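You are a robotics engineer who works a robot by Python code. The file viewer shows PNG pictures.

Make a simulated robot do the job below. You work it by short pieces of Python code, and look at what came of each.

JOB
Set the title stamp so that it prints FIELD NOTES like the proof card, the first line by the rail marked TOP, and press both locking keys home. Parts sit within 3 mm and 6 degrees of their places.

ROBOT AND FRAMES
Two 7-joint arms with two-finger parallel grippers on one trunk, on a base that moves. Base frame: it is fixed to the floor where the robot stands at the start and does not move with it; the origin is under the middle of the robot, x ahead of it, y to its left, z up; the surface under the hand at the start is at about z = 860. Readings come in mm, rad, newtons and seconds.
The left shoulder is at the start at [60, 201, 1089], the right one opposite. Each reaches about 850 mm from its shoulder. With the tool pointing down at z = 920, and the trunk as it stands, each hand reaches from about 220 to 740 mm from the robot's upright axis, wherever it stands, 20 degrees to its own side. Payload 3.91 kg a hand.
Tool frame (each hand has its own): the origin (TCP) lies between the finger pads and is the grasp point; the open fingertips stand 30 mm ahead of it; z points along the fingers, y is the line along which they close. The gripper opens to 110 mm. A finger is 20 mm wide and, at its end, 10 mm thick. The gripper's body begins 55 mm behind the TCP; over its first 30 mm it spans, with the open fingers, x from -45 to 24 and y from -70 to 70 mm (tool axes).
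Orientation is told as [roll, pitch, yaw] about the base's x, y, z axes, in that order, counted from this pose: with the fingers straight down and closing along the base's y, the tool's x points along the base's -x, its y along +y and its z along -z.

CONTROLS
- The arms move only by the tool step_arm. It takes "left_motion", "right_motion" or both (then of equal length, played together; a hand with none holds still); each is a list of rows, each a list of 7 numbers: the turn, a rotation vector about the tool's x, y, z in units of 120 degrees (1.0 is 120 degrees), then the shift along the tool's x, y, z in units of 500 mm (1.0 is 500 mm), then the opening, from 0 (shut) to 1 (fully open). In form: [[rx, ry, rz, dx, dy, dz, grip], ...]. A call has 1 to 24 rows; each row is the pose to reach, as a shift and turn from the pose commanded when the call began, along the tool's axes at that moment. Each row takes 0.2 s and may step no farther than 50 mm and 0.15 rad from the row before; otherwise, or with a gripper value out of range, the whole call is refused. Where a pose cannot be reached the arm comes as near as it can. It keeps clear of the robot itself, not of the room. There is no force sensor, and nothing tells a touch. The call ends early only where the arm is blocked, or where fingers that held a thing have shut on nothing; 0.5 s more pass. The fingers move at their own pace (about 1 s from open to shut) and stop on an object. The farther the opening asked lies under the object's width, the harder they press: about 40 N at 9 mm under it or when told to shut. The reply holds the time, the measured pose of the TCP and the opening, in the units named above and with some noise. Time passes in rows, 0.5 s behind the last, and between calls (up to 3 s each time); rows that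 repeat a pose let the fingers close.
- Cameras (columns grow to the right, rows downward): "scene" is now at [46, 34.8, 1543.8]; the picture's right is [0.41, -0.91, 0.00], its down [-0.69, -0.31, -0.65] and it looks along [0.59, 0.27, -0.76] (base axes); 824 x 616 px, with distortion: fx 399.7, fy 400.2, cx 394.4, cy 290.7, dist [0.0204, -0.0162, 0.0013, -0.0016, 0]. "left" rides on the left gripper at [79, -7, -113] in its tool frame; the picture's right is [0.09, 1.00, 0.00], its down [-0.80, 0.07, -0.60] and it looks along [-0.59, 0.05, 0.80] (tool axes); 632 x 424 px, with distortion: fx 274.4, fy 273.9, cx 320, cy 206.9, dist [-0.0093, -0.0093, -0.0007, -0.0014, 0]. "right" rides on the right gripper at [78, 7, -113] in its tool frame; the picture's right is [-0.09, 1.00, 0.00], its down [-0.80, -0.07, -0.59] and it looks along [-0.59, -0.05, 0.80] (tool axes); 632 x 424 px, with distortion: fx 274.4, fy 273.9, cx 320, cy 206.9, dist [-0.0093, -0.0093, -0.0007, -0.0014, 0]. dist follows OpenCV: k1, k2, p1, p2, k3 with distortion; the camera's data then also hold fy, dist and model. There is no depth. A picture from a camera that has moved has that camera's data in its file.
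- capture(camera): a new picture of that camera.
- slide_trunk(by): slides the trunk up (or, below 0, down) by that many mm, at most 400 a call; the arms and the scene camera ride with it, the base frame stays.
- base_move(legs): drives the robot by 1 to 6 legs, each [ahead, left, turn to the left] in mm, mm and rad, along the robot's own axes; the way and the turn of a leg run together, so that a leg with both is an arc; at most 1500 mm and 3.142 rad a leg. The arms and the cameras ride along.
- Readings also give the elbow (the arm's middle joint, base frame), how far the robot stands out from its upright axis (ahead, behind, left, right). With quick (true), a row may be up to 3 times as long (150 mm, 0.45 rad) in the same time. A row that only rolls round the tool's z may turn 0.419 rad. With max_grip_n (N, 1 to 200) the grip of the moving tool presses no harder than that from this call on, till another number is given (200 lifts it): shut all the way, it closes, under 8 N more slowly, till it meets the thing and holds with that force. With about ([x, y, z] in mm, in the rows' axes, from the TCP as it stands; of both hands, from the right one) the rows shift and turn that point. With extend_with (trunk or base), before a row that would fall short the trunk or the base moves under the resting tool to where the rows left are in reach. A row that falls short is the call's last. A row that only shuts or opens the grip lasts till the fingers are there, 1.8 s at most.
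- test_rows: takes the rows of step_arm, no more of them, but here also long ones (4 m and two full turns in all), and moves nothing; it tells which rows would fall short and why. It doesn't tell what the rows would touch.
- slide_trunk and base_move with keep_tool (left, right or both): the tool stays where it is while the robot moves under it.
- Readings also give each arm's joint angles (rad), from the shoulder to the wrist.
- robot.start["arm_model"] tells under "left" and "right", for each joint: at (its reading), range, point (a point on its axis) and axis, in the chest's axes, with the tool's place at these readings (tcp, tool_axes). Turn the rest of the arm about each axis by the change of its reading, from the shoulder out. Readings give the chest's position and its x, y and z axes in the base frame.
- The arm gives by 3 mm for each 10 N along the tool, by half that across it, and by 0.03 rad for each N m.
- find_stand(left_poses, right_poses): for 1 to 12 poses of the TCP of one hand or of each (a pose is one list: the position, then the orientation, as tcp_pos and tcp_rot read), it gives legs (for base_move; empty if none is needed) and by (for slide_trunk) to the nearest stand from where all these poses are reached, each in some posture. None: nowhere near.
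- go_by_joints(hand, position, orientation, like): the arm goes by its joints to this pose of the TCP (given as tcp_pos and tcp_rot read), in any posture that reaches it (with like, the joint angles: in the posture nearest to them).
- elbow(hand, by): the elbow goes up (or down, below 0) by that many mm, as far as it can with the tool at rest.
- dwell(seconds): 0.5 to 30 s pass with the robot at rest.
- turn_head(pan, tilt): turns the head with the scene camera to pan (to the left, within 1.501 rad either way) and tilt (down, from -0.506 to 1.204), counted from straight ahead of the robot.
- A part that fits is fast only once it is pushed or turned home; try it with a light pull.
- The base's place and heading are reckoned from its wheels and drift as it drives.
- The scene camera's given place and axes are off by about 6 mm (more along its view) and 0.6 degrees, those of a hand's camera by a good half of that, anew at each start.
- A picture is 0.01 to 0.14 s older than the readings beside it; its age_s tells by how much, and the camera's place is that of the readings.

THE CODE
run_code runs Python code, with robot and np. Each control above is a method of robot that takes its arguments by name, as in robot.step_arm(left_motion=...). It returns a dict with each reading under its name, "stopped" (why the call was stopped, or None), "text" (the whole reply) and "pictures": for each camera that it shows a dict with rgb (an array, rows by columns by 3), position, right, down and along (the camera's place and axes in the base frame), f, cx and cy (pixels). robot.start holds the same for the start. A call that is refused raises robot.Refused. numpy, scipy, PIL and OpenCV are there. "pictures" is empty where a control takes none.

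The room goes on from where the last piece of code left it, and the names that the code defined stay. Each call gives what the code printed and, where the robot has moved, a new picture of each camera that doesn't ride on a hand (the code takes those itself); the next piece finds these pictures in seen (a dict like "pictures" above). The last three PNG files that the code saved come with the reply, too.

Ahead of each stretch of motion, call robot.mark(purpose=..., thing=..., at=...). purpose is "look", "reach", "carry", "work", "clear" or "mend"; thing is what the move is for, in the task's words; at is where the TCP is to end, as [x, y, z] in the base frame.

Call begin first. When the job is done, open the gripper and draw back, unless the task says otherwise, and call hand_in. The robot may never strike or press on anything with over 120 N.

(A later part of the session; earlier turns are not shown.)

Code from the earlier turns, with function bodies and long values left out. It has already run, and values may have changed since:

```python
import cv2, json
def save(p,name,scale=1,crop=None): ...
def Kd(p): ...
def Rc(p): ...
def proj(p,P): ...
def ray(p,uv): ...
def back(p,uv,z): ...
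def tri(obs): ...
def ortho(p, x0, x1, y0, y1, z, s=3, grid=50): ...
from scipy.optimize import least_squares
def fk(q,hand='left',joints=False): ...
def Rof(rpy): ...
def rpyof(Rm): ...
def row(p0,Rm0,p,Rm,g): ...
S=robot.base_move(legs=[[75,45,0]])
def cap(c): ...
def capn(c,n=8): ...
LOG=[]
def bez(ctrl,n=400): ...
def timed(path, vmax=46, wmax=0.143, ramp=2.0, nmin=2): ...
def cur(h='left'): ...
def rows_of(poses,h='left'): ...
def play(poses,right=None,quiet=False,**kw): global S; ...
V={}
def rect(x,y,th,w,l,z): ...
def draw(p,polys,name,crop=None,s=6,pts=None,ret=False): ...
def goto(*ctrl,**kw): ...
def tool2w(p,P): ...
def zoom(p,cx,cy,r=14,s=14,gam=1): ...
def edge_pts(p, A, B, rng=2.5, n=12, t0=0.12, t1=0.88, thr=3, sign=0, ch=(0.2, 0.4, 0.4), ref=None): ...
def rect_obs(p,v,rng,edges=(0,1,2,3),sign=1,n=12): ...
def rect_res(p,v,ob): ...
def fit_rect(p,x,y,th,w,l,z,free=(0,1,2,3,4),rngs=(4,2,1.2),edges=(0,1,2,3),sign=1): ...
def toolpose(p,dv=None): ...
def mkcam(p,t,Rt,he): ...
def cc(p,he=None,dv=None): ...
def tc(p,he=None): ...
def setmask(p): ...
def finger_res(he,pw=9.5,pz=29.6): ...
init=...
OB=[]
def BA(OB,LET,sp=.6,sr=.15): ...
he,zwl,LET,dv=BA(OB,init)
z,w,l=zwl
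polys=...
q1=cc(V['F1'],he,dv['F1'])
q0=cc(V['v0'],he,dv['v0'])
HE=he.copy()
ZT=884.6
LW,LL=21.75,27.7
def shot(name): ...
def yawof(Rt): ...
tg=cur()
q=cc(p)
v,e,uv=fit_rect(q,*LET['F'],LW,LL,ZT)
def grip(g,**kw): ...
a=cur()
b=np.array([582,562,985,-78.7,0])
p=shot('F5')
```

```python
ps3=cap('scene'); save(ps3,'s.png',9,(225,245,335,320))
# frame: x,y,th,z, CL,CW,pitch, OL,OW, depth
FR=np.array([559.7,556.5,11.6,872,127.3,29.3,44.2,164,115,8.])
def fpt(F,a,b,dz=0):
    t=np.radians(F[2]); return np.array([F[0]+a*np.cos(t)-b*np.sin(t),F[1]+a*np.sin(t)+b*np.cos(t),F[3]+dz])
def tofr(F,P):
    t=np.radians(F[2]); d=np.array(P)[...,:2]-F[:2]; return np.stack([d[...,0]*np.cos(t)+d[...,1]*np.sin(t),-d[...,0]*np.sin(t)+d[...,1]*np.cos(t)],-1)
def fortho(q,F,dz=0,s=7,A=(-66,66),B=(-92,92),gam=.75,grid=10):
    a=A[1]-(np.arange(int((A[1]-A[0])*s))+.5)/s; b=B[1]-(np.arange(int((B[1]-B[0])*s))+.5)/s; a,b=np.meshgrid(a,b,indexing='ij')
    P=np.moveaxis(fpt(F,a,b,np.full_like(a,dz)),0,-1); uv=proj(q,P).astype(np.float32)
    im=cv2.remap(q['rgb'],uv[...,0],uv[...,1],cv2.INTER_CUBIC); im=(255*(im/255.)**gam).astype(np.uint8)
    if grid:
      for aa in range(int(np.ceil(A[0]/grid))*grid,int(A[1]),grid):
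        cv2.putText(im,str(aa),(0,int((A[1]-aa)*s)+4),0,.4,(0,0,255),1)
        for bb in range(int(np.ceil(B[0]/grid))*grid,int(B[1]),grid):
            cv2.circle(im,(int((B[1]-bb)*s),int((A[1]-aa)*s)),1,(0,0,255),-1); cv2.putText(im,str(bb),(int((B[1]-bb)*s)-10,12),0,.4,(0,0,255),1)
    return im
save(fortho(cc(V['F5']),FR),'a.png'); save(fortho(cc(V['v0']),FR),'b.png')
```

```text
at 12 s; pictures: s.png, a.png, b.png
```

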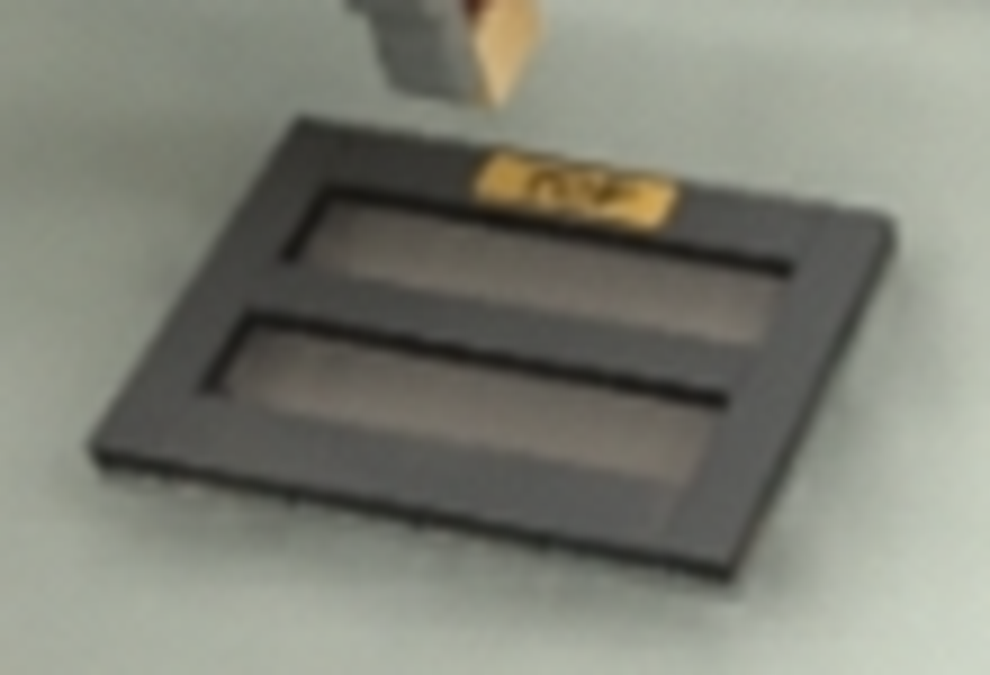

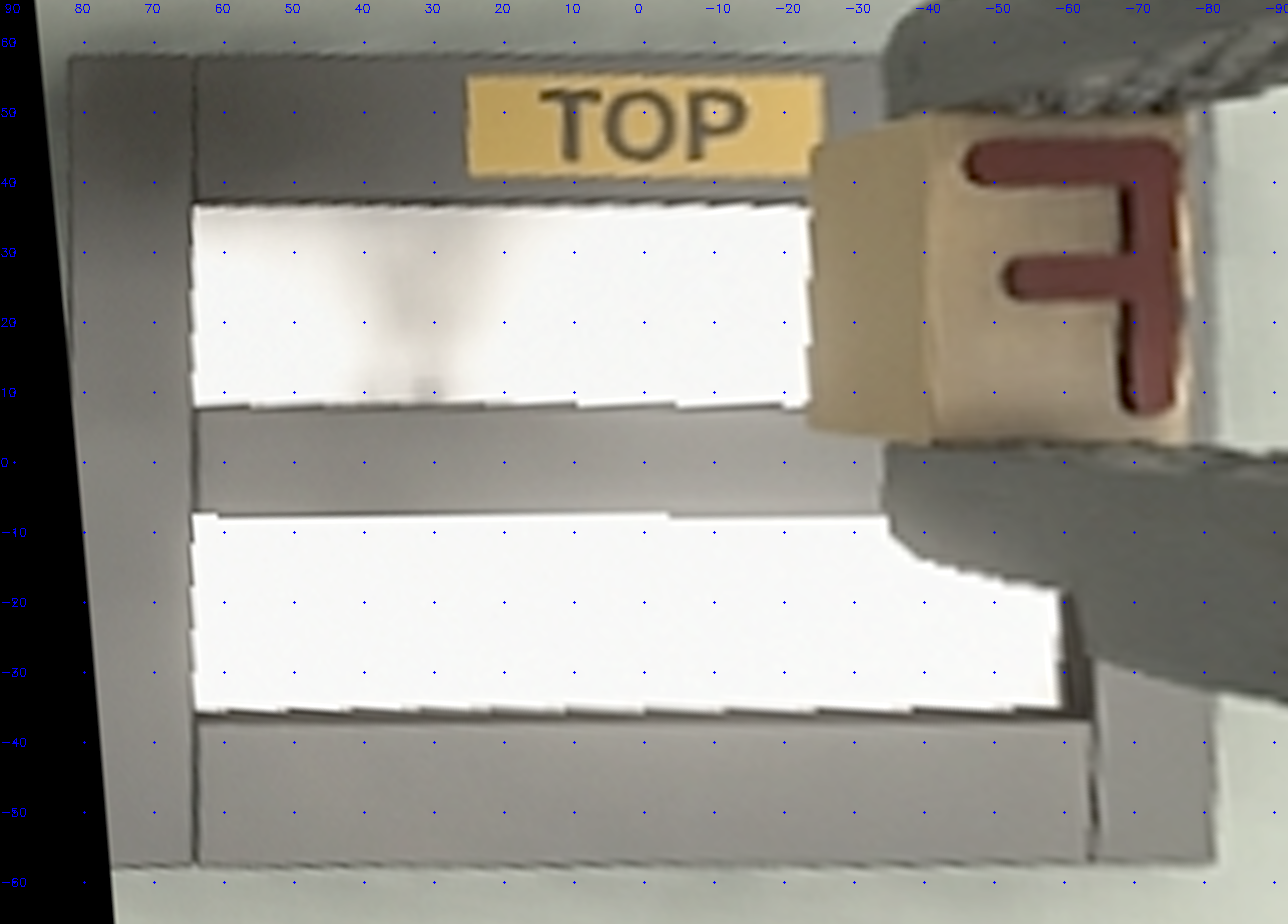

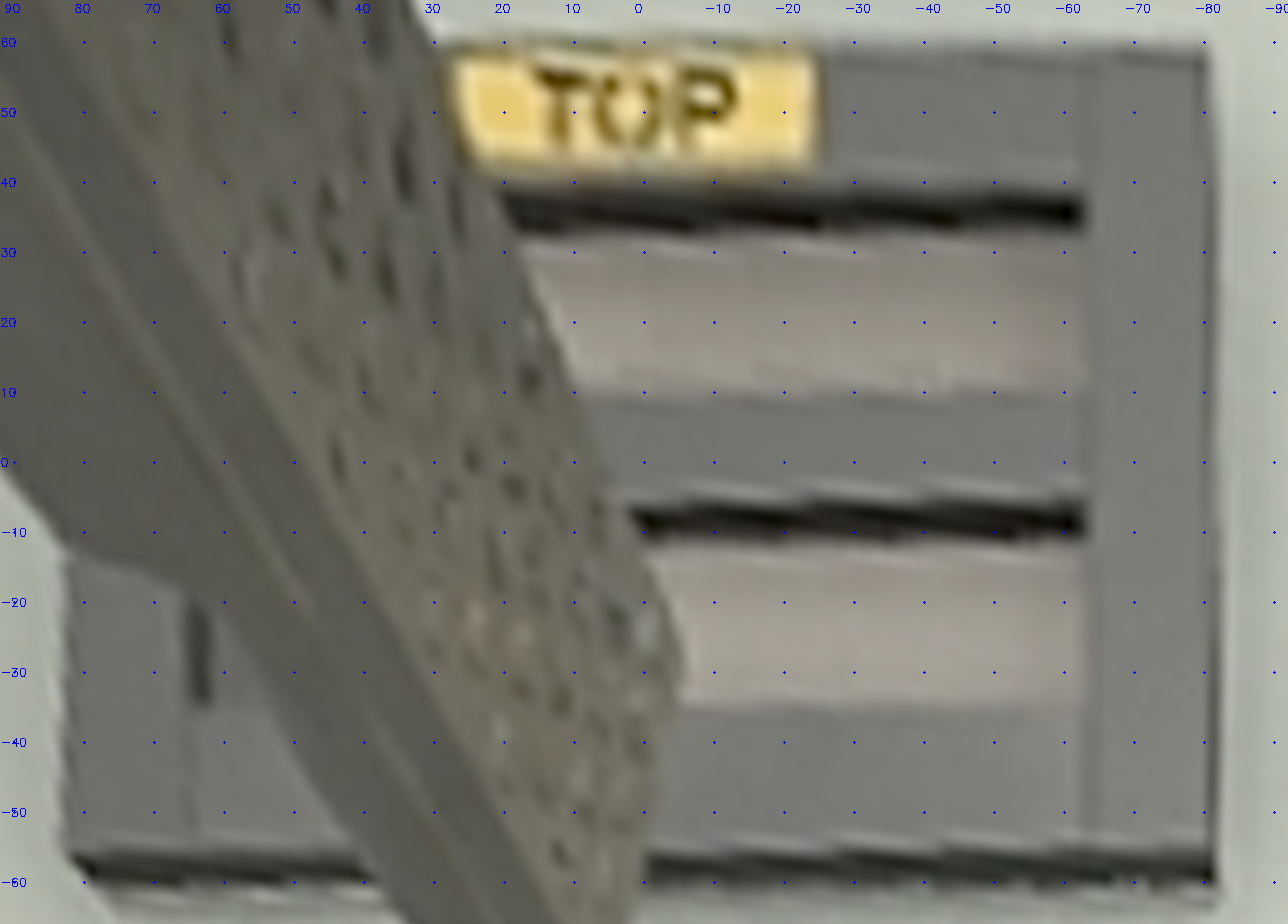

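```python
# frame params: 0 x,1 y,2 th,3 z,4 CL,5 CW,6 pitch,7 OL,8 OW,9 depth,10 label a0,11 label a1,12 label half length
FR=np.array([559.9,557.3,11.6,874,126.8,29.2,44.1,162.6,114.6,6.7,40.5,55,25.2])
def fedges(F):
    CL,CW,PT,OL,OW,D,l0,l1,lh=F[4:13]; E={}
    g=(.3,.4,.3); y=(.7,.3,-1.)
    def add(n,a0,b0,a1,b1,ra,rb,sign,ch,dz=0): E[n]=(fpt(F,a0,b0,dz),fpt(F,a1,b1,dz),fpt(F,ra,rb,dz),sign,ch)
    add('oT',OW/2,OL/2,OW/2,-OL/2,0,0,-1,g); add('oB',-OW/2,OL/2,-OW/2,-OL/2,0,0,-1,g)
    add('oL',OW/2,OL/2,-OW/2,OL/2,0,0,-1,g); add('oR',OW/2,-OL/2,-OW/2,-OL/2,0,0,-1,g)
    lc=(l0+l1)/2
    add('lT',l1,lh,l1,-lh,lc,0,1,y); add('lB',l0,lh,l0,-lh,lc,0,1,y); add('lL',l0,lh,l1,lh,lc,0,1,y); add('lR',l0,-lh,l1,-lh,lc,0,1,y)
    return E
def boxmask(q,C,h,up=3,d=5):
    m=np.zeros(q['rgb'].shape[:2],np.uint8); P=np.vstack([C+[0,0,up],C-[0,0,h]])
    cv2.fillConvexPoly(m,cv2.convexHull(proj(q,P).round().astype(np.int32)),1); return cv2.dilate(m,np.ones((d,d),np.uint8))
def heldrect(q,H,w=None,l=None,dz=0):
    w=w or LW; l=l or LL
    return q['t']+np.array([[H[0]+sx*w/2,H[1]+sy*l/2,H[2]+dz] for sx,sy in((1,1),(1,-1),(-1,-1),(-1,1))])@q['Rt'].T
PLACED={}
def masked(q,F,H=None):
    q=dict(q); m=q['mask'].copy()
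    if H is not None: m|=boxmask(q,heldrect(q,H),22)
    for a,b in PLACED.values(): m|=boxmask(q,rect(*fpt(F,a,b)[:2],F[2],23,29,F[3]+15.5),15.5,d=7)
    q['mask']=m; return q
def fobs(q,F,rng,skip=()):
    ob={}
    for n,(A,B,ref,sg,ch) in fedges(F).items():
        if n in skip: continue
        o=edge_pts(q,A,B,rng,n=max(6,int(np.linalg.norm(B-A)/3)),t0=.06 if n[0]=='o' else .15,t1=.94 if n[0]=='o' else .85,sign=sg,ch=ch,ref=ref)
        if len(o)>2: ob[n]=[np.array([x[k] for x in o]) for k in range(3)]
    return ob
def fres(q,F,ob,split=False):
    E=fedges(F); r={n:((proj(q,E[n][0]+(E[n][1]-E[n][0])*T[:,None])-UV)*N).sum(1) for n,(T,UV,N) in ob.items()}
    return r if split else np.concatenate(list(r.values()))
def rob(e,s=.25,w=.5): e=e/s; return np.sign(e)*np.sqrt(np.log1p(e*e))*w
def fit_frame(q,F,free=(0,1,2,3),zsd=.7,rngs=(5,2,1.2),skip=(),say=True):
    F0=F.copy(); F=F.copy(); fr=list(free)
    for rng in rngs:
        ob=fobs(q,F,rng,skip)
        def res(a):
            G=F.copy(); G[fr]=a; return np.r_[rob(fres(q,G,ob),max(.25,rng/5)),(G[3]-F0[3])/zsd,(G-F0)*.02]
        r=least_squares(res,F[fr]); F[fr]=r.x
    if say: print('  frame',F[:4].round(2),{n:(len(e),round(float(np.median(e)),2)) for n,e in fres(q,F,ob,True).items()})
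    return F
H=np.array([-1.0,0,21.2])
q=masked(cc(V['F5']),FR,H)
F5=fit_frame(q,FR,free=(0,1,2,7,8,10,11,12),rngs=(2,1.2)); print(F5)
print(fit_frame(cc(V['v0']),F5,free=(0,1,2),rngs=(2,1.2),skip=('oB','oR')))
ims=[]
for k in ('F3','F4','F5'):
    q=cc(V[k]); ims.append(draw(q,[heldrect(q,H),heldrect(q,H,dz=22)],None,crop=(282,135,362,215),s=6,ret=True))
save(np.hstack(ims),'a.png')
```

```text
frame [559.92 557.01  11.73 874.  ] {'oT': (38, -0.01), 'oB': (54, -0.01), 'oL': (3, -0.06), 'lT': (16, -0.01), 'lB': (16, -0.03), 'lL': (6, 0.0), 'lR': (3, -0.0)}
[559.921 557.005  11.728 874.    126.8    29.2    44.1   163.712 115.509
   6.7    40.293  54.582  24.967]
  frame [560.69 557.96  10.71 874.  ] {'oT': (36, -0.01), 'oL': (3, -0.96), 'lT': (16, 0.3), 'lB': (14, 0.32), 'lR': (6, -0.08)}
[560.687 557.959  10.714 874.    126.8    29.2    44.1   163.712 115.509
   6.7    40.293  54.582  24.967]
at 12 s; pictures: a.png
```

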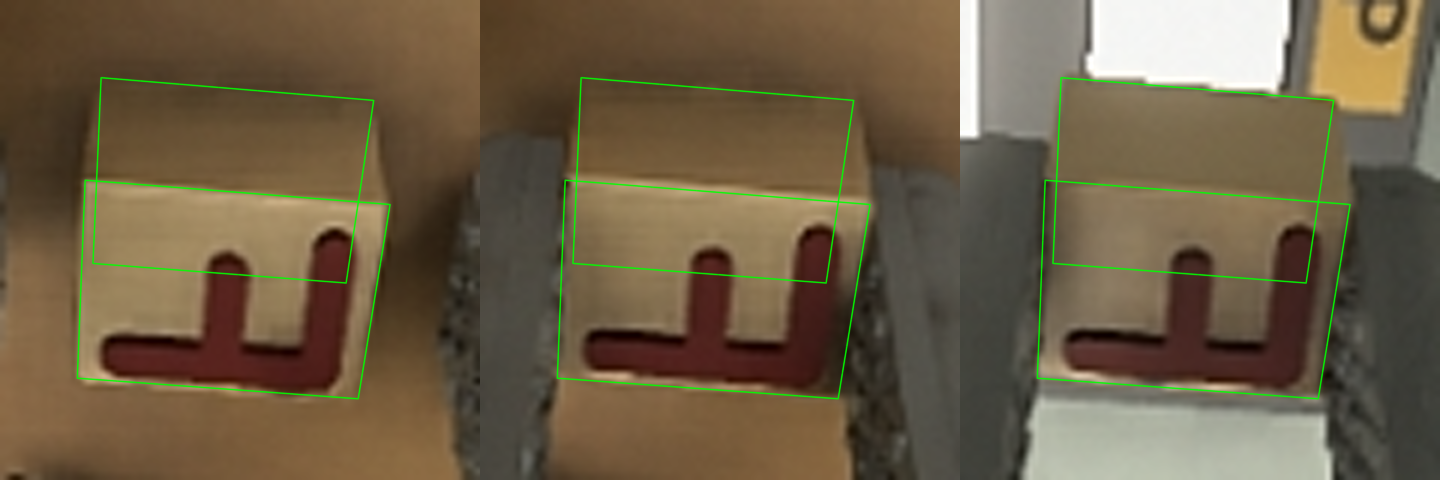

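```python
FR=F5.copy(); FR[:2]=[559.9,557.2]; FR[7]=162.3; FR[4]=127.0
H=np.array([-0.9,0.1,21.2])
OFF=np.array([-1.0,-2.3,0.9])
P=fpt(FR,22.05-H[1],-51.1-H[0],H[2]+22+8)-OFF
goto(np.r_[P+[0,0,25],-78.5,0],np.r_[P,-78.5,0],vmax=30)
p=shot('F6'); save(p,'l.png',2)
q=masked(cc(p),FR,H); F6=fit_frame(q,FR)
save(fortho(q,F6),'a.png')
print(tofr(F6,heldrect(q,H,dz=22)),heldrect(q,H,dz=22)[:,2]-F6[3])
```

```text
n 5 cmd [592.6 514.8 924.3 -78.5   0. ] meas [588.6, 512.5, 926.7] [  0.06   0.   -78.32] open 26.9 t 13.3  
  F6 camtool-cmd [-2.71 -1.9   1.6 ] [0.   0.   0.06]
  frame [559.65 556.14  11.73 874.18] {'oT': (36, -0.08), 'oB': (37, 0.01), 'oR': (8, 0.17), 'lT': (16, -0.07), 'lB': (16, -0.32), 'lL': (6, 0.18), 'lR': (6, 0.1)}
[[ 34.803 -38.532]
 [  7.103 -38.451]
 [  7.04  -60.201]
 [ 34.74  -60.282]] [8.521 8.52  8.519 8.52 ]
at 13 s; pictures: scene, l.png, a.png
```

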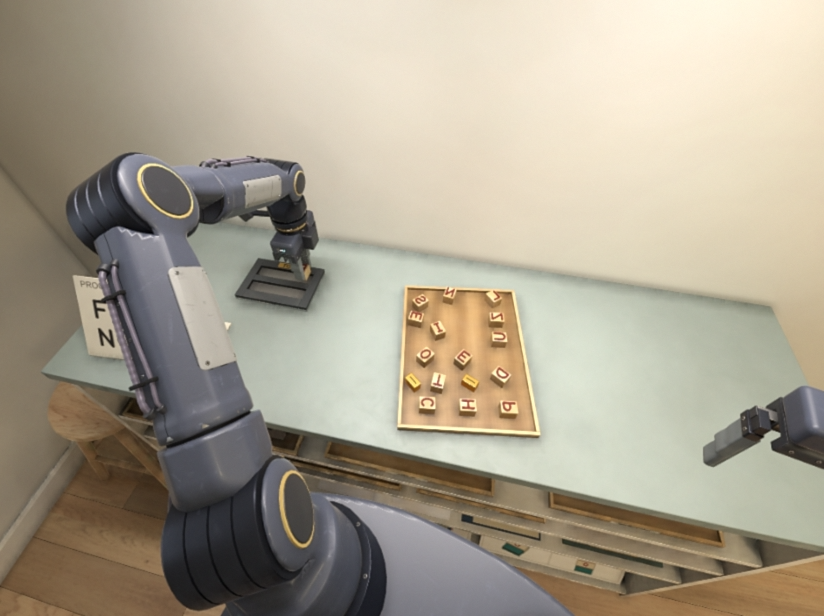

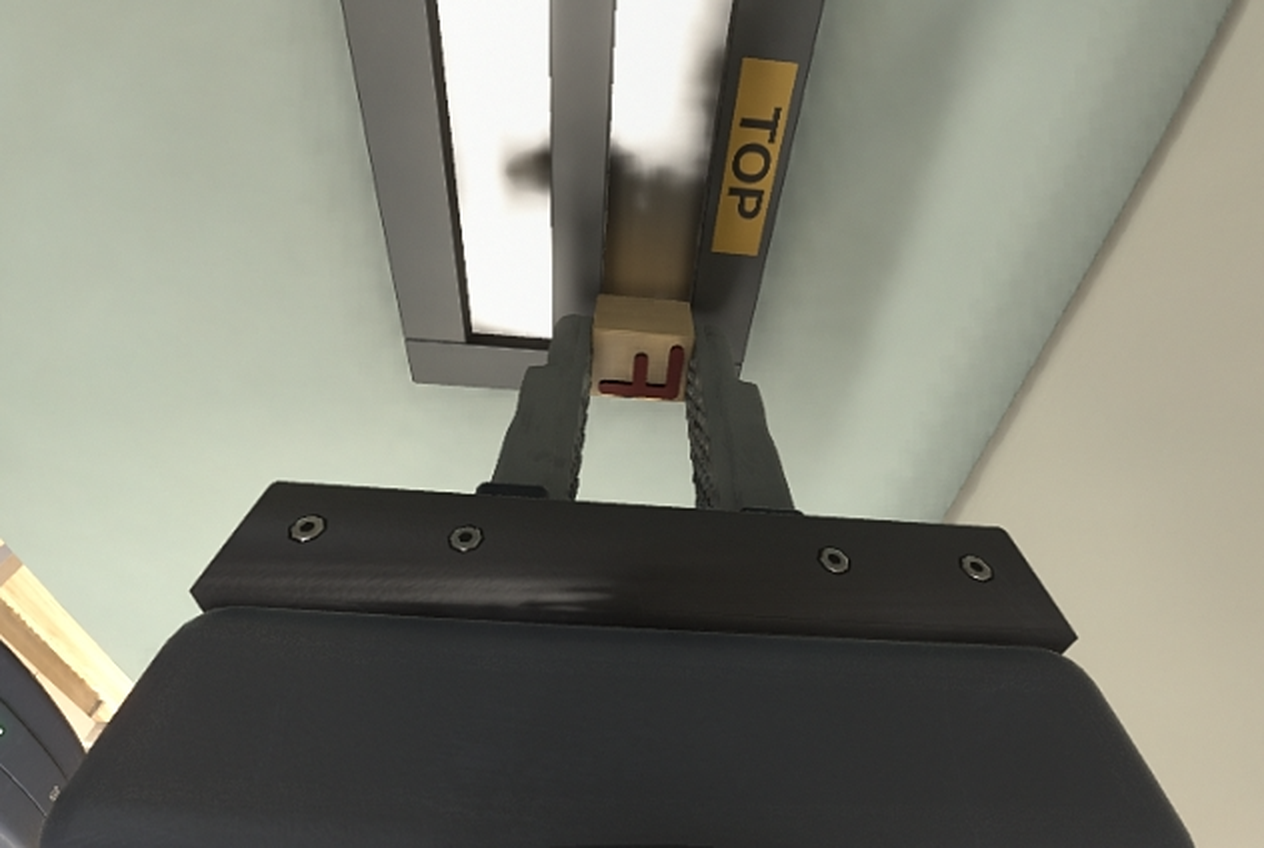

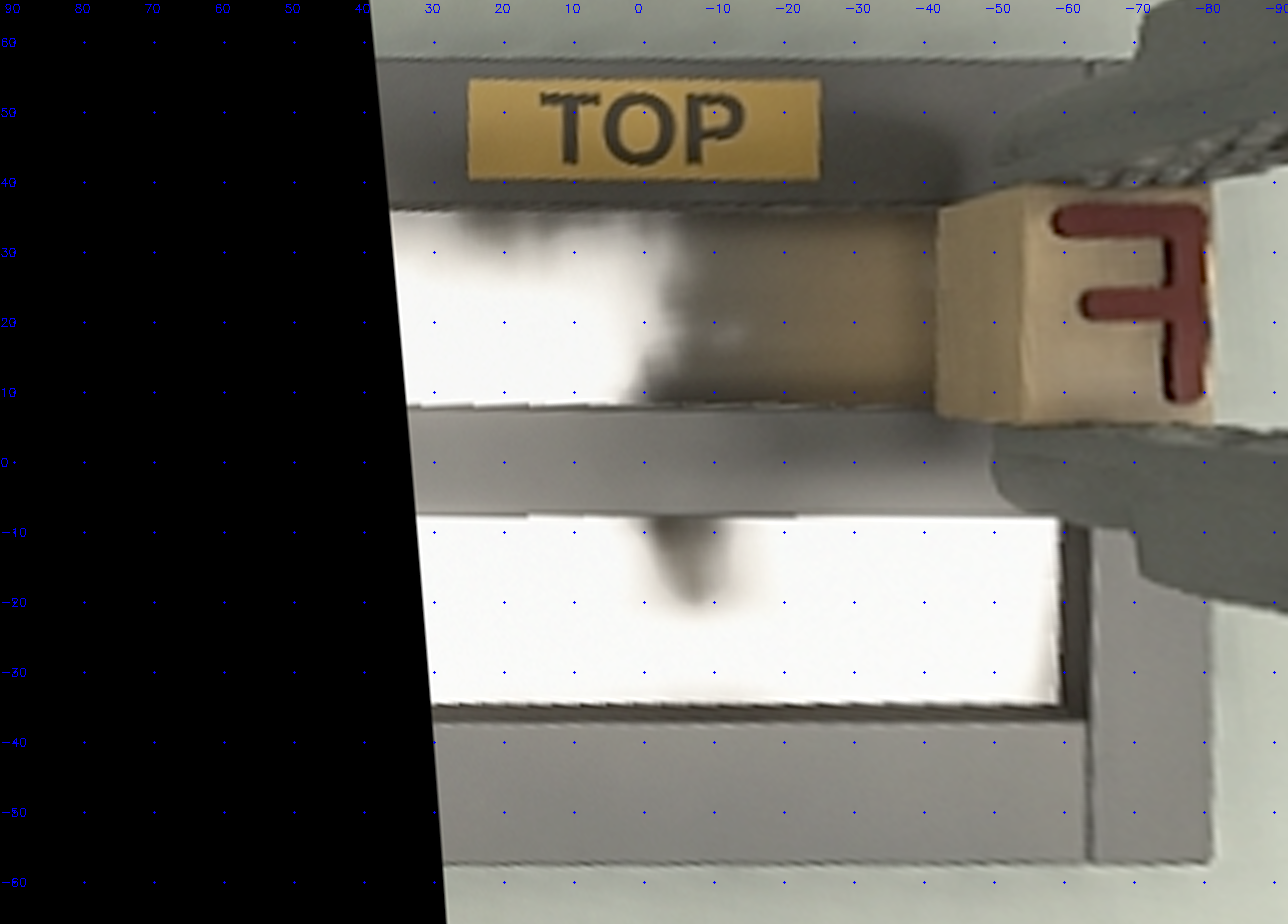

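```python
def where(name,Hh,w=None,l=None,h=22,say=True):
    p=shot(name); q=masked(cc(p),FR,Hh); F=fit_frame(q,FR,say=say); C=heldrect(q,Hh,w,l,dz=h); ab=tofr(F,C).mean(0); zz=C[:,2].mean()-F[3]; dy=yawof(q['Rt'])+90-F[2]
    print('  bottom centre a,b',ab.round(2),'above rail',round(zz,2),'yaw err',round(dy,2)); return q,F,np.r_[ab,zz,dy]
q,F6,st=where('F7',H)
def prof(q,F,a,b,dz=0):
    A,B=np.meshgrid(a,b,indexing='ij'); P=np.moveaxis(fpt(F,A,B,np.full_like(A,dz)),0,-1); uv=proj(q,P).astype(np.float32)
    return cv2.remap(q['rgb'].astype(np.float32),uv[...,0],uv[...,1],cv2.INTER_CUBIC)
for a0 in (36.6,7.5,-7.5,-36.6,57.5,-57.5):
    a=np.arange(a0-2.4,a0+2.41,.3); print(a0,prof(q,F6,a,np.arange(-38,-12,.3)).mean((1,2)).round(0))
b=np.arange(-66,-57.9,.3); print(b); print(prof(q,F6,np.arange(-32,-14,.3),b).mean((0,2)).round(0)); print(prof(q,F6,np.arange(-55,-39,.3),b).mean((0,2)).round(0))
```

```text
F7 camtool-cmd [-2.71 -1.9   1.6 ] [0.   0.   0.06]
  frame [559.66 556.13  11.72 874.18] {'oT': (36, -0.08), 'oB': (37, 0.01), 'oR': (8, 0.16), 'lT': (16, -0.06), 'lB': (16, -0.28), 'lL': (6, 0.19), 'lR': (6, 0.1)}
  bottom centre a,b [ 20.92 -49.36] above rail 8.52 yaw err -0.16
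36.6 [41. 39. 37. 36. 37. 39. 42. 40. 35. 31. 32. 36. 38. 39. 38. 38. 38.]
7.5 [63. 63. 64. 64. 65. 64. 59. 52. 50. 53. 52. 44. 38. 38. 39. 40. 41.]
-7.5 [247. 247. 248. 249. 254. 246. 215. 160. 115.  97. 104. 108. 111. 110.
 109. 108. 107.]
-36.6 [120. 121. 124. 127. 125. 107.  79.  56.  46.  47.  50.  49.  43.  39.
  67. 142. 222.]
57.5 [ 59.  60.  61.  62.  62.  59.  55.  57.  72.  94. 110. 113. 112. 110.
 110. 110. 111.]
-57.5 [152. 152. 152. 152. 155. 157. 151. 128. 100.  88.  96. 106. 109. 109.
 108. 108. 109.]
[-66.  -65.7 -65.4 -65.1 -64.8 -64.5 -64.2 -63.9 -63.6 -63.3 -63.  -62.7
 -62.4 -62.1 -61.8 -61.5 -61.2 -60.9 -60.6 -60.3 -60.  -59.7 -59.4 -59.1
 -58.8 -58.5 -58.2 -57.9]
[113. 113. 115. 122. 126. 120.  99.  70.  46.  33.  31.  33.  36.  38.
  39.  40.  40.  40.  37.  31.  29.  46.  88. 144. 189. 211. 216. 216.]
[111. 112. 113. 114. 113. 105.  90.  75.  68.  74.  90. 106. 117. 122.
 121. 120. 119. 119. 119. 119. 119. 119. 119. 119. 119. 119. 118. 118.]
at 13 s; pictures: none, as the robot has not moved
```

```python
def dfr(da,db,dz,dyaw=0):
    return np.r_[fpt(FR,da,db,dz)-fpt(FR,0,0,0),dyaw,0]
AR={0:22.15,1:-22.15}; BW=-63.4
goto(cur()+dfr(AR[0]-st[0],BW+1.5+LW/2-st[1],2-st[2],-st[3]),vmax=8,nmin=3)
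q,Fq,st=where('F8',H)
save(fortho(q,Fq,s=12,A=(-15,60),B=(-90,0)),'a.png')
```

```text
n 3 cmd [594.1 513.4 917.8 -78.3   0. ] meas [592.0, 511.9, 920.1] [  0.06   0.   -78.32] open 26.9 t 14.3  
  F8 camtool-cmd [ 0.84 -2.5   0.8 ] [-0.01  0.01 -0.09]
  frame [561.91 555.23  11.74 873.75] {'oT': (34, -0.11), 'oB': (36, -0.04), 'oR': (9, 0.05), 'lT': (16, -0.01), 'lB': (16, -0.3), 'lL': (6, 0.16), 'lR': (6, 0.2)}
  bottom centre a,b [ 23.46 -50.99] above rail 1.63 yaw err -0.16
at 14 s; pictures: scene, a.png
```

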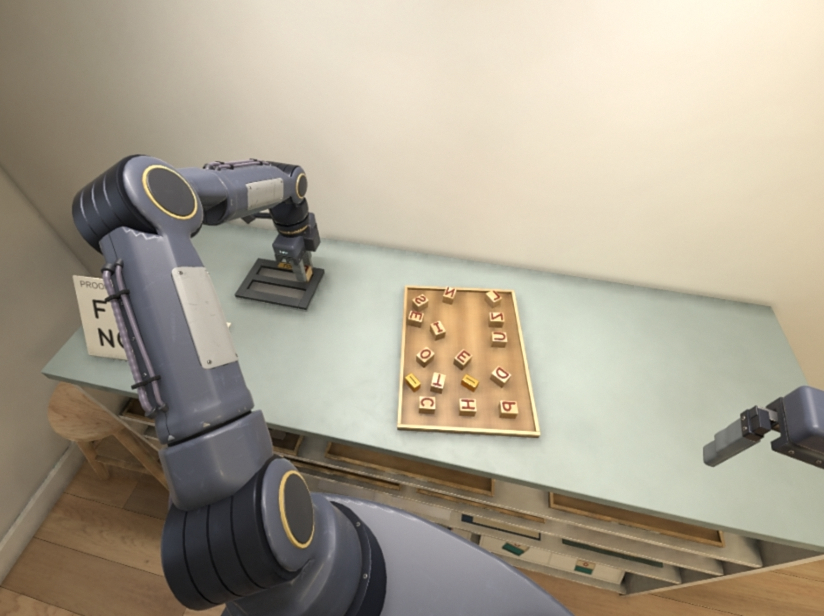

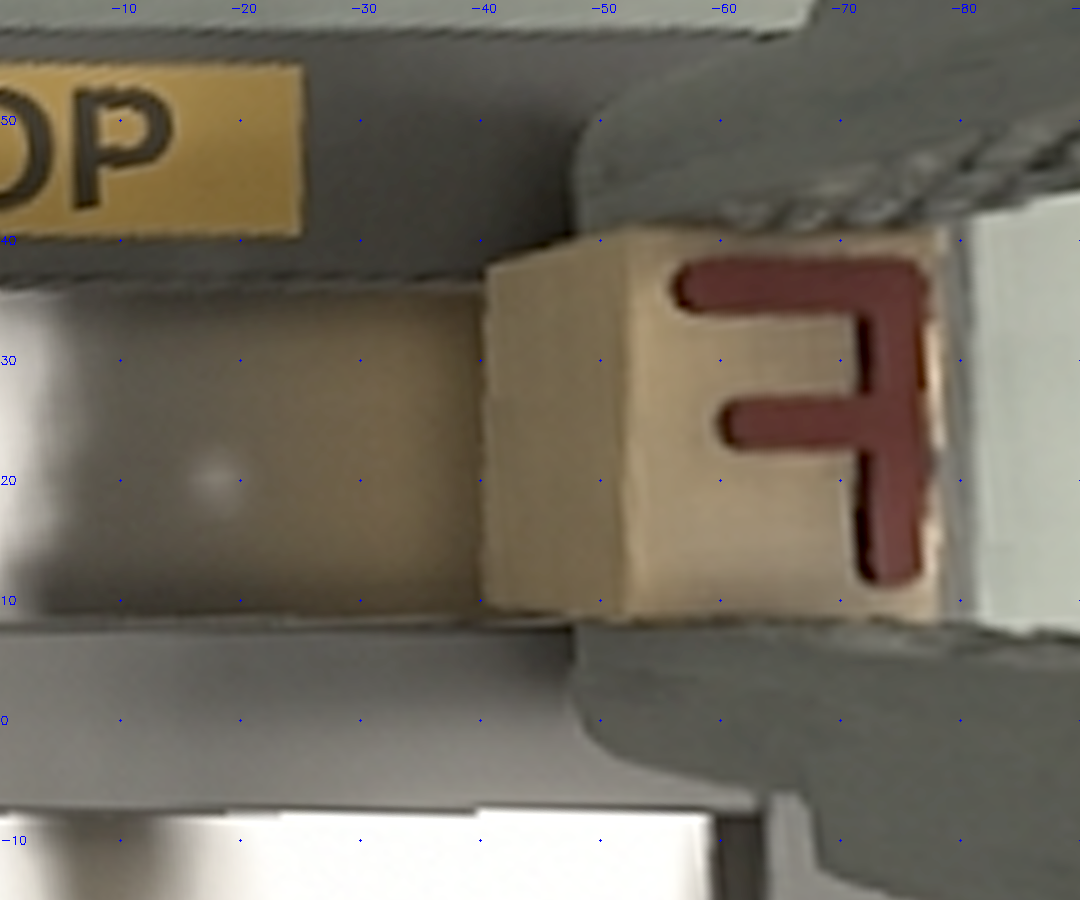

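```python
for c,t,r,o,qj,ch in LOG:
    P,T=fk(qj); print('cmd',c[:3].round(1),'meas-cmd',(np.array(t)-c[:3]).round(1),'fk-cmd',(P+[76.5,44.5,1089]-c[:3]).round(1),'chest',ch,qj)
print(S['text']); print({k:V[k]['age_s'] for k in V})
```

```text
cmd [ 633.  149. 1010.] meas-cmd [-0.8  0.4  0.2] fk-cmd [-1.6  0.4  3. ] chest [76.8, 44.1, 1089.3] [-0.12, 0.805, 0.251, 1.281, -0.55, 1.241, -0.367]
cmd [631.6 145.  935. ] meas-cmd [-2.2 -1.4  1.1] fk-cmd [-2.9 -1.8  3.4] chest [76.9, 44.1, 1089.3] [-0.105, 0.906, 0.204, 1.353, -0.579, 1.065, -0.284]
cmd [631.5 148.  904.8] meas-cmd [-0.6 -0.5  2.3] fk-cmd [-3.2 -1.   4. ] chest [77.0, 44.1, 1089.3] [-0.089, 0.949, 0.185, 1.37, -0.597, 1.0, -0.279]
cmd [631.5 148.  904.8] meas-cmd [-0.3 -0.6  2.5] fk-cmd [-2.5 -0.6  4.1] chest [76.9, 44.1, 1089.2] [-0.089, 0.951, 0.185, 1.365, -0.597, 1.005, -0.281]
cmd [582. 562. 985.] meas-cmd [-2.7 -3.9  1.6] fk-cmd [-2.4 -3.8  5.5] chest [76.3, 44.2, 1088.7] [0.682, 0.672, 0.288, 1.11, -0.517, 1.248, -1.705]
cmd [592.6 514.8 924.3] meas-cmd [-4.  -2.3  2.4] fk-cmd [-3.6 -2.6  4.6] chest [77.4, 44.6, 1089.5] [0.648, 0.738, 0.293, 1.248, -0.583, 1.089, -1.559]
cmd [594.1 513.4 917.8] meas-cmd [-2.1 -1.5  2.3] fk-cmd [-2.5 -2.4  3.6] chest [77.5, 44.4, 1089.4] [0.644, 0.756, 0.288, 1.241, -0.586, 1.079, -1.555]
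clock: 14.3
left_tcp_pos: [592.0, 511.9, 920.1]
left_tcp_rot: [0.001, 0.0, -1.367]
left_opening: 26.9
left_joint angles: [0.644, 0.756, 0.288, 1.241, -0.586, 1.079, -1.555]
left_elbow: [323.3, 461.4, 1272.2]
right_tcp_pos: [398.4, -228.9, 1124.7]
right_tcp_rot: [-0.003, 0.002, 0.002]
right_opening: 109.9
right_joint angles: [-0.389, -0.119, -0.298, 1.96, -0.394, 1.349, 0.192]
right_elbow: [97.6, -284.5, 1400.1]
left joints allow a turn about the tool's z of: [1.571, -5.411]
trunk travel left (down, up): [-533.0, 57.0]
robot x, y, heading: [77.2, 41.9, 0.002]
stands out: [577.0, 287.0, 569.0, 397.0]
chest position: [77.5, 44.4, 1089.4]
chest axes: [[1.0, 0.0013, -0.0015], [-0.0013, 1.0, -0.0005], [0.0015, 0.0005, 1.0]]
head pan, tilt: [0.422, 0.859]
{'v0': 0.039, 'F1': 0.025, 'F2': 0.047, 'F3': 0.036, 'F4': 0.042, 'F5': 0.027, 'F6': 0.034, 'F7': 0.034, 'F8': 0.039}
at 14 s; pictures: none, as the robot has not moved
```

```python
c=cur(); d=dfr(AR[0]-st[0],0,0)
play(np.array([c+d+dfr(0,0,-.5),c+d+dfr(0,0,-1.4)]))
q,Fq,st=where('F9',H)
save(fortho(q,Fq,s=12,A=(-15,60),B=(-90,0)),'a.png')
```

```text
n 2 cmd [592.9 513.2 916.4 -78.3   0. ] meas [591.7, 512.9, 916.7] [  0.06   0.   -78.32] open 26.9 t 15.0  
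  F9 camtool-cmd [ 0.04 -1.09 -0.17] [-0.07  0.06 -0.13]
  frame [560.21 556.71  11.71 873.39] {'oT': (34, -0.13), 'oB': (36, -0.02), 'oR': (9, 0.08), 'lT': (16, -0.03), 'lB': (16, -0.37), 'lL': (6, 0.17), 'lR': (6, 0.12)}
  bottom centre a,b [ 22.99 -51.2 ] above rail -0.38 yaw err -0.18
at 15 s; pictures: scene, a.png
```

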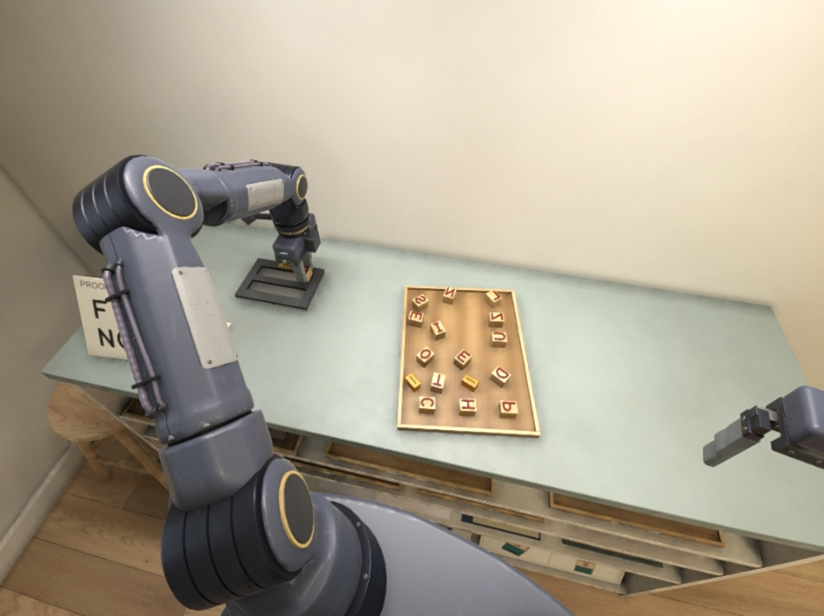

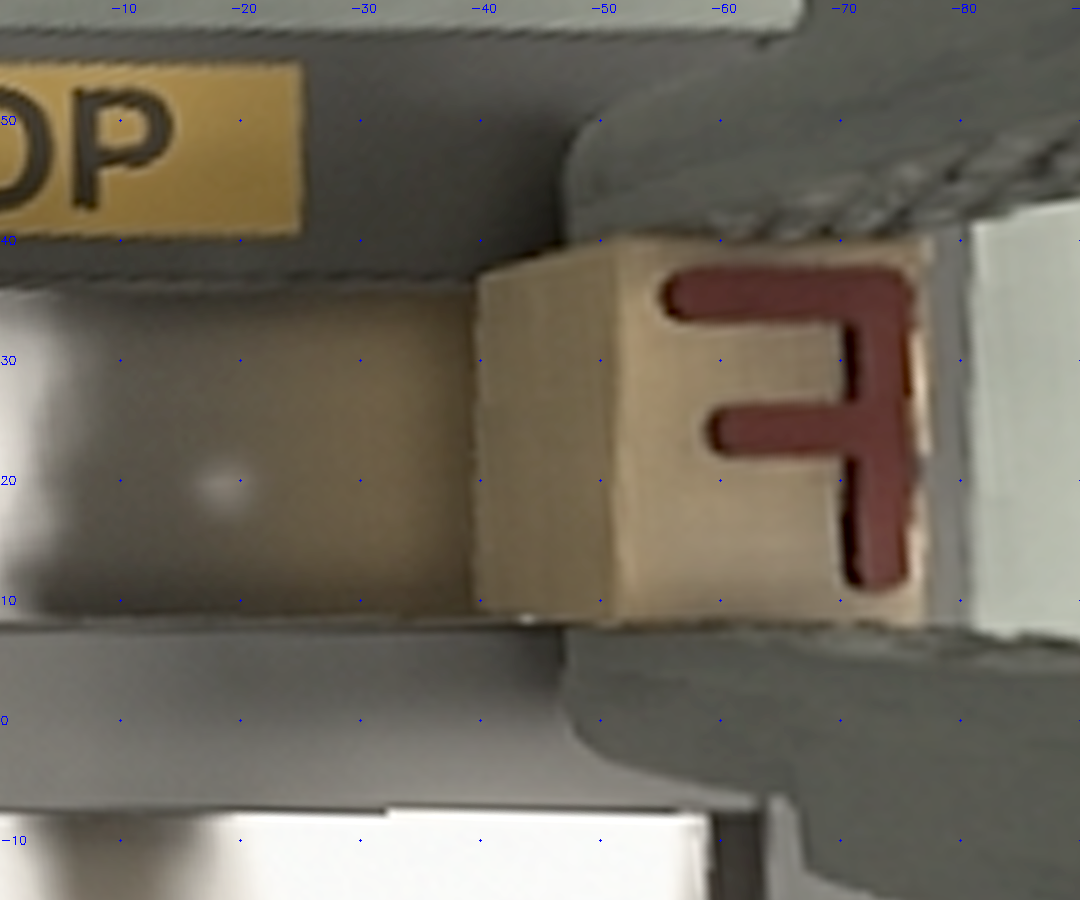

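```python
c=cur(); d=dfr(-0.85,0,0)
play(np.array([c+d,c+d+dfr(0,0,-1),c+d+dfr(0,0,-2.5),c+d+dfr(0,0,-4)]))
q,Fq,st=where('F10',H)
save(fortho(q,Fq,s=12,A=(-15,60),B=(-90,0)),'a.png')
draw(q,[heldrect(q,H),heldrect(q,H,dz=22)],'b.png',crop=(272,125,372,215),s=7)
```

```text
n 4 cmd [592.  513.  912.4 -78.3   0. ] meas [591.3, 510.7, 913.6] [  0.23   0.   -78.32] open 26.9 t 16.1  
  F10 camtool-cmd [-0.52 -3.04 -0.08] [ 0.16 -0.06 -0.12]
  frame [559.97 555.4   11.75 873.54] {'oT': (33, -0.13), 'oB': (36, -0.03), 'oR': (20, 0.17), 'lT': (16, -0.05), 'lB': (16, -0.29), 'lL': (6, 0.28), 'lR': (6, 0.06)}
  bottom centre a,b [ 21.84 -51.86] above rail -4.44 yaw err -0.2
at 16 s; pictures: scene, a.png, b.png
```

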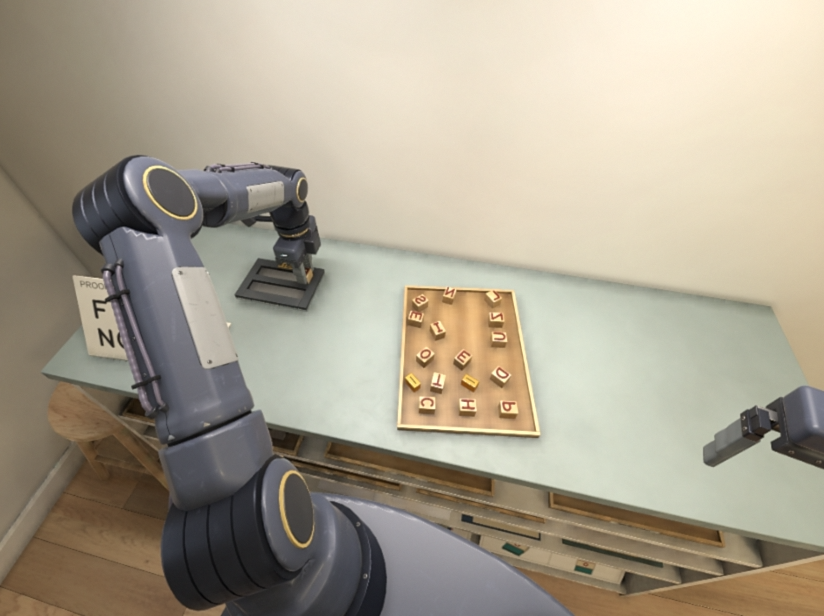

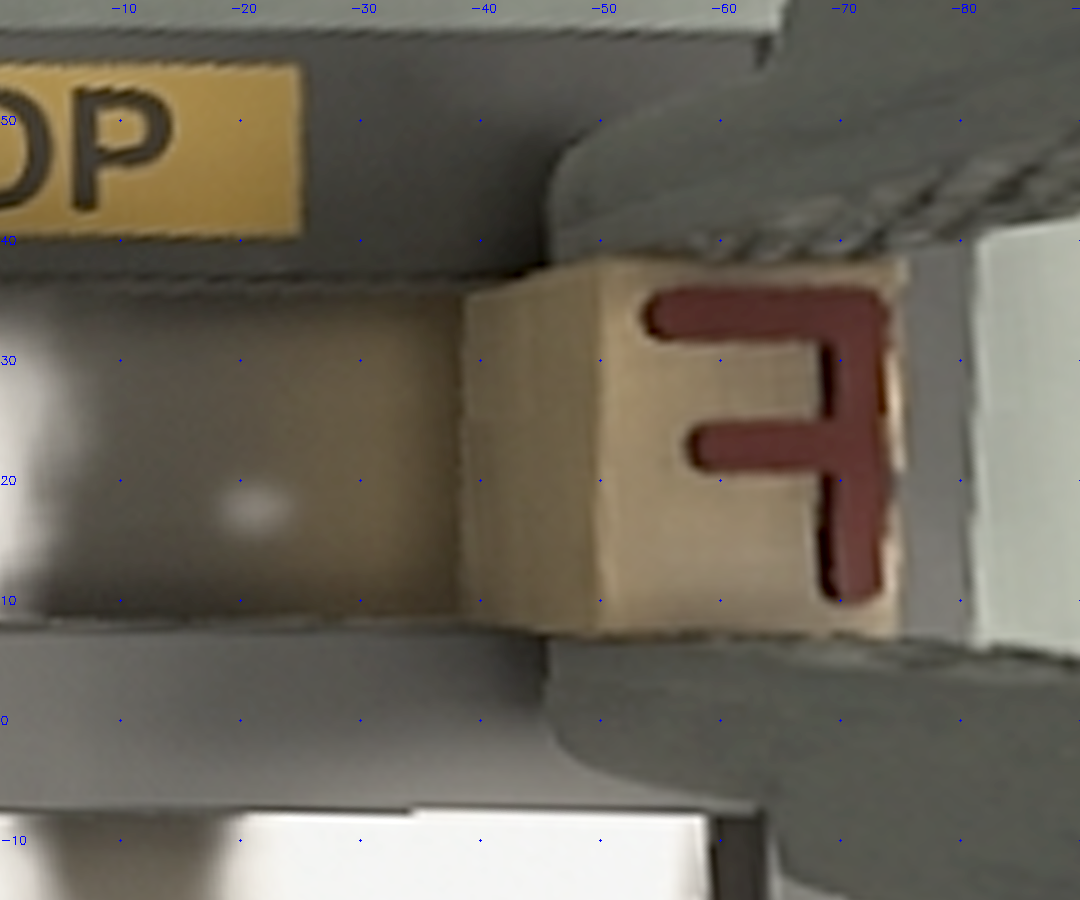

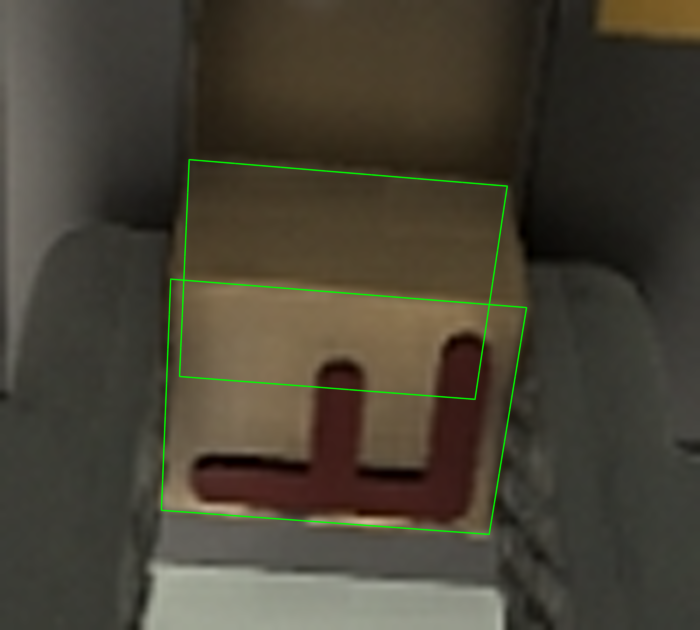

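```python
c=cur()
play(np.array([c+dfr(.1,-.4,-1.2),c+dfr(.2,-.9,-2.4)]))
q,Fq,st=where('F11',H)
draw(q,[heldrect(q,H),heldrect(q,H,dz=22)],'b.png',crop=(272,125,372,215),s=7)
```

```text
n 2 cmd [592.4 512.1 910.  -78.3   0. ] meas [590.5, 511.1, 911.6] [  0.06   0.   -78.32] open 26.9 t 16.8  
  F11 camtool-cmd [-0.84 -0.65  0.88] [ 0.09 -0.04 -0.04]
  frame [559.93 556.73  11.82 873.95] {'oT': (33, -0.17), 'oB': (36, -0.03), 'oR': (20, 0.13), 'lT': (16, -0.03), 'lB': (16, -0.34), 'lL': (6, 0.28), 'lR': (6, 0.04)}
  bottom centre a,b [ 21.86 -51.69] above rail -6.29 yaw err -0.19
at 17 s; pictures: scene, b.png
```

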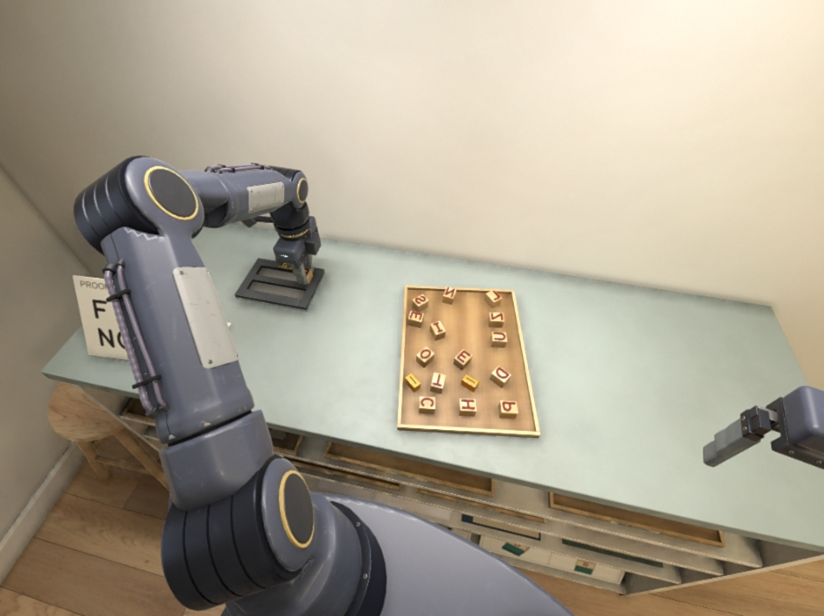

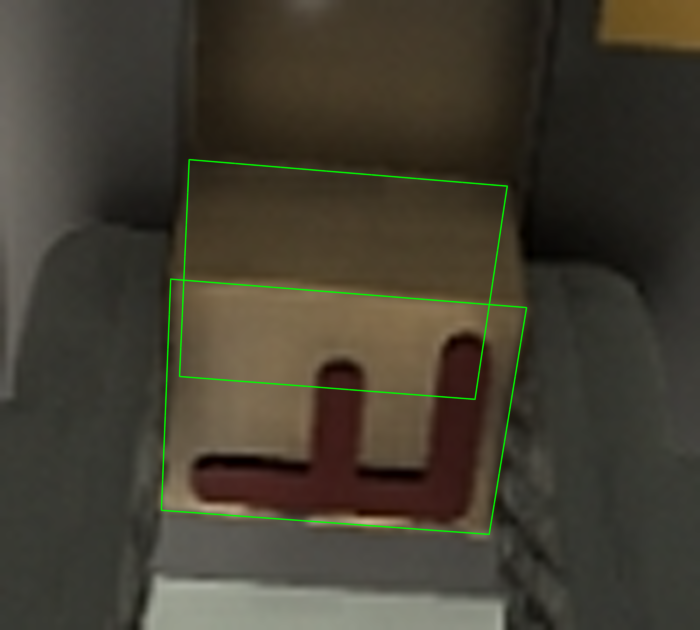

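```python
def timed2(path,vmax=46,wmax=0.143,acc=0.33,dec=0.2):
    # speeds in units of one full row; accelerates and brakes evenly
    d=np.maximum(np.linalg.norm(np.diff(path[:,:3],axis=0),axis=1)/vmax,np.abs(np.radians(np.diff(path[:,3])))/wmax)+1e-9
    s=np.r_[0,np.cumsum(d)]; sm=(s[1:]+s[:-1])/2
    v=np.minimum(1,np.minimum(np.sqrt(2*acc*sm),np.sqrt(2*dec*(s[-1]-sm))))
    t=np.r_[0,np.cumsum(d/v)]; n=int(np.ceil(t[-1])); tt=np.arange(1,n+1)/n*t[-1]
    return np.stack([np.interp(tt,t,path[:,k]) for k in range(5)],1)
def arc(a,b,up=25,down=30,top=55,g0=None):
    a=np.array(a,float); b=np.array(b,float); Z=np.array([0,0,1,0,0.])
    a1=a+Z*up; b1=b+Z*down
    B=bez([a1,a1+Z*top,b1+Z*top,b1]); 
    s=np.r_[0,np.cumsum(np.linalg.norm(np.diff(B[:,:3],axis=0),axis=1))]; s/=s[-1]
    B[:,4]=a[4]+(b[4]-a[4])*np.clip(s*2,0,1)
    return np.vstack([np.linspace(a,a1,60)[:-1],B,np.linspace(b1,b,60)[1:]])
def fit_placed(q,F,a,b,w=None,l=None,dz=15.5,**kw):
    c=fpt(F,a,b); v,e,uv=fit_rect(q,c[0],c[1],F[2],w or LW,l or LL,F[3]+dz,**kw); return np.r_[tofr(F,v[:2]),v[2]-F[2],v[3],v[4]],v,uv
OFT=np.array([-0.3,-1.3,0.6])
def inhand(name,n,w=None,l=None,z=None,**kw):
    p=shot(name); q=cc(p); v,e,uv=fit_rect(q,*LET[n],w or LW,l or LL,z or ZT,rngs=(5,2,1.2),**kw)
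    Hh=q['Rt'].T@(np.r_[v[:2],v[5]]-q['t']); dy=(v[2]-90-yawof(q['Rt'])+90)%180-90
    print('  fit',v.round(2),round(e,2),'in tool',Hh.round(2),'yaw',round(dy,2))
    draw(q,[rect(*v)],'g.png',s=5,pts=uv,crop=(220,100,420,250)); return Hh,dy,v
robot.mark(purpose="clear",thing="letter F",at=(cur()[:3]+[0,0,25]).round(1).tolist())
grip(42)
p=shot('F12'); q=cc(p); Fq=fit_frame(masked(q,FR,H),FR); r,v,uv=fit_placed(q,Fq,22,-52); print('F placed',r)
draw(q,[rect(*v)],'b.png',s=5,pts=uv,crop=(220,100,420,250))
PLACED['F']=(22,-52)
tg=np.r_[np.r_[LET['I'][:2],ZT+19.5]-OFT,LET['I'][2]-90,42]
robot.mark(purpose="reach",thing="letter I",at=tg[:3].round(1).tolist())
play(timed2(arc(cur(),tg)))
H,dy,v=inhand('I1','I')
```

```text
n 1 cmd [592.4 512.1 910.  -78.3  42. ] meas [590.4, 511.2, 911.6] [  0.06   0.   -78.32] open 42.0 t 17.6  
  F12 camtool-cmd [-0.97 -0.61  0.79] [ 0.02 -0.05 -0.03]
  frame [559.92 556.66  11.83 873.99] {'oT': (29, -0.13), 'oB': (36, -0.02), 'oR': (21, 0.08), 'lT': (16, -0.08), 'lB': (16, -0.27), 'lL': (6, 0.29), 'lR': (6, 0.02)}
F placed [ 21.923 -49.717   0.098  21.384  27.103]
n 13 cmd [582.  192.5 903.5 -44.1  42. ] meas [581.3, 191.6, 906.1] [ -0.11   0.11 -44.  ] open 42.0 t 21.3  
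  I1 camtool-cmd [ 2.38 -0.72  1.3 ] [-0.05  0.14  0.35]
  fit [582.92 192.51  46.81  21.84  27.25 884.6 ] 0.12 in tool [ 1.51 -0.4  20.21] yaw 0.57
at 21 s; pictures: scene, b.png, g.png
```

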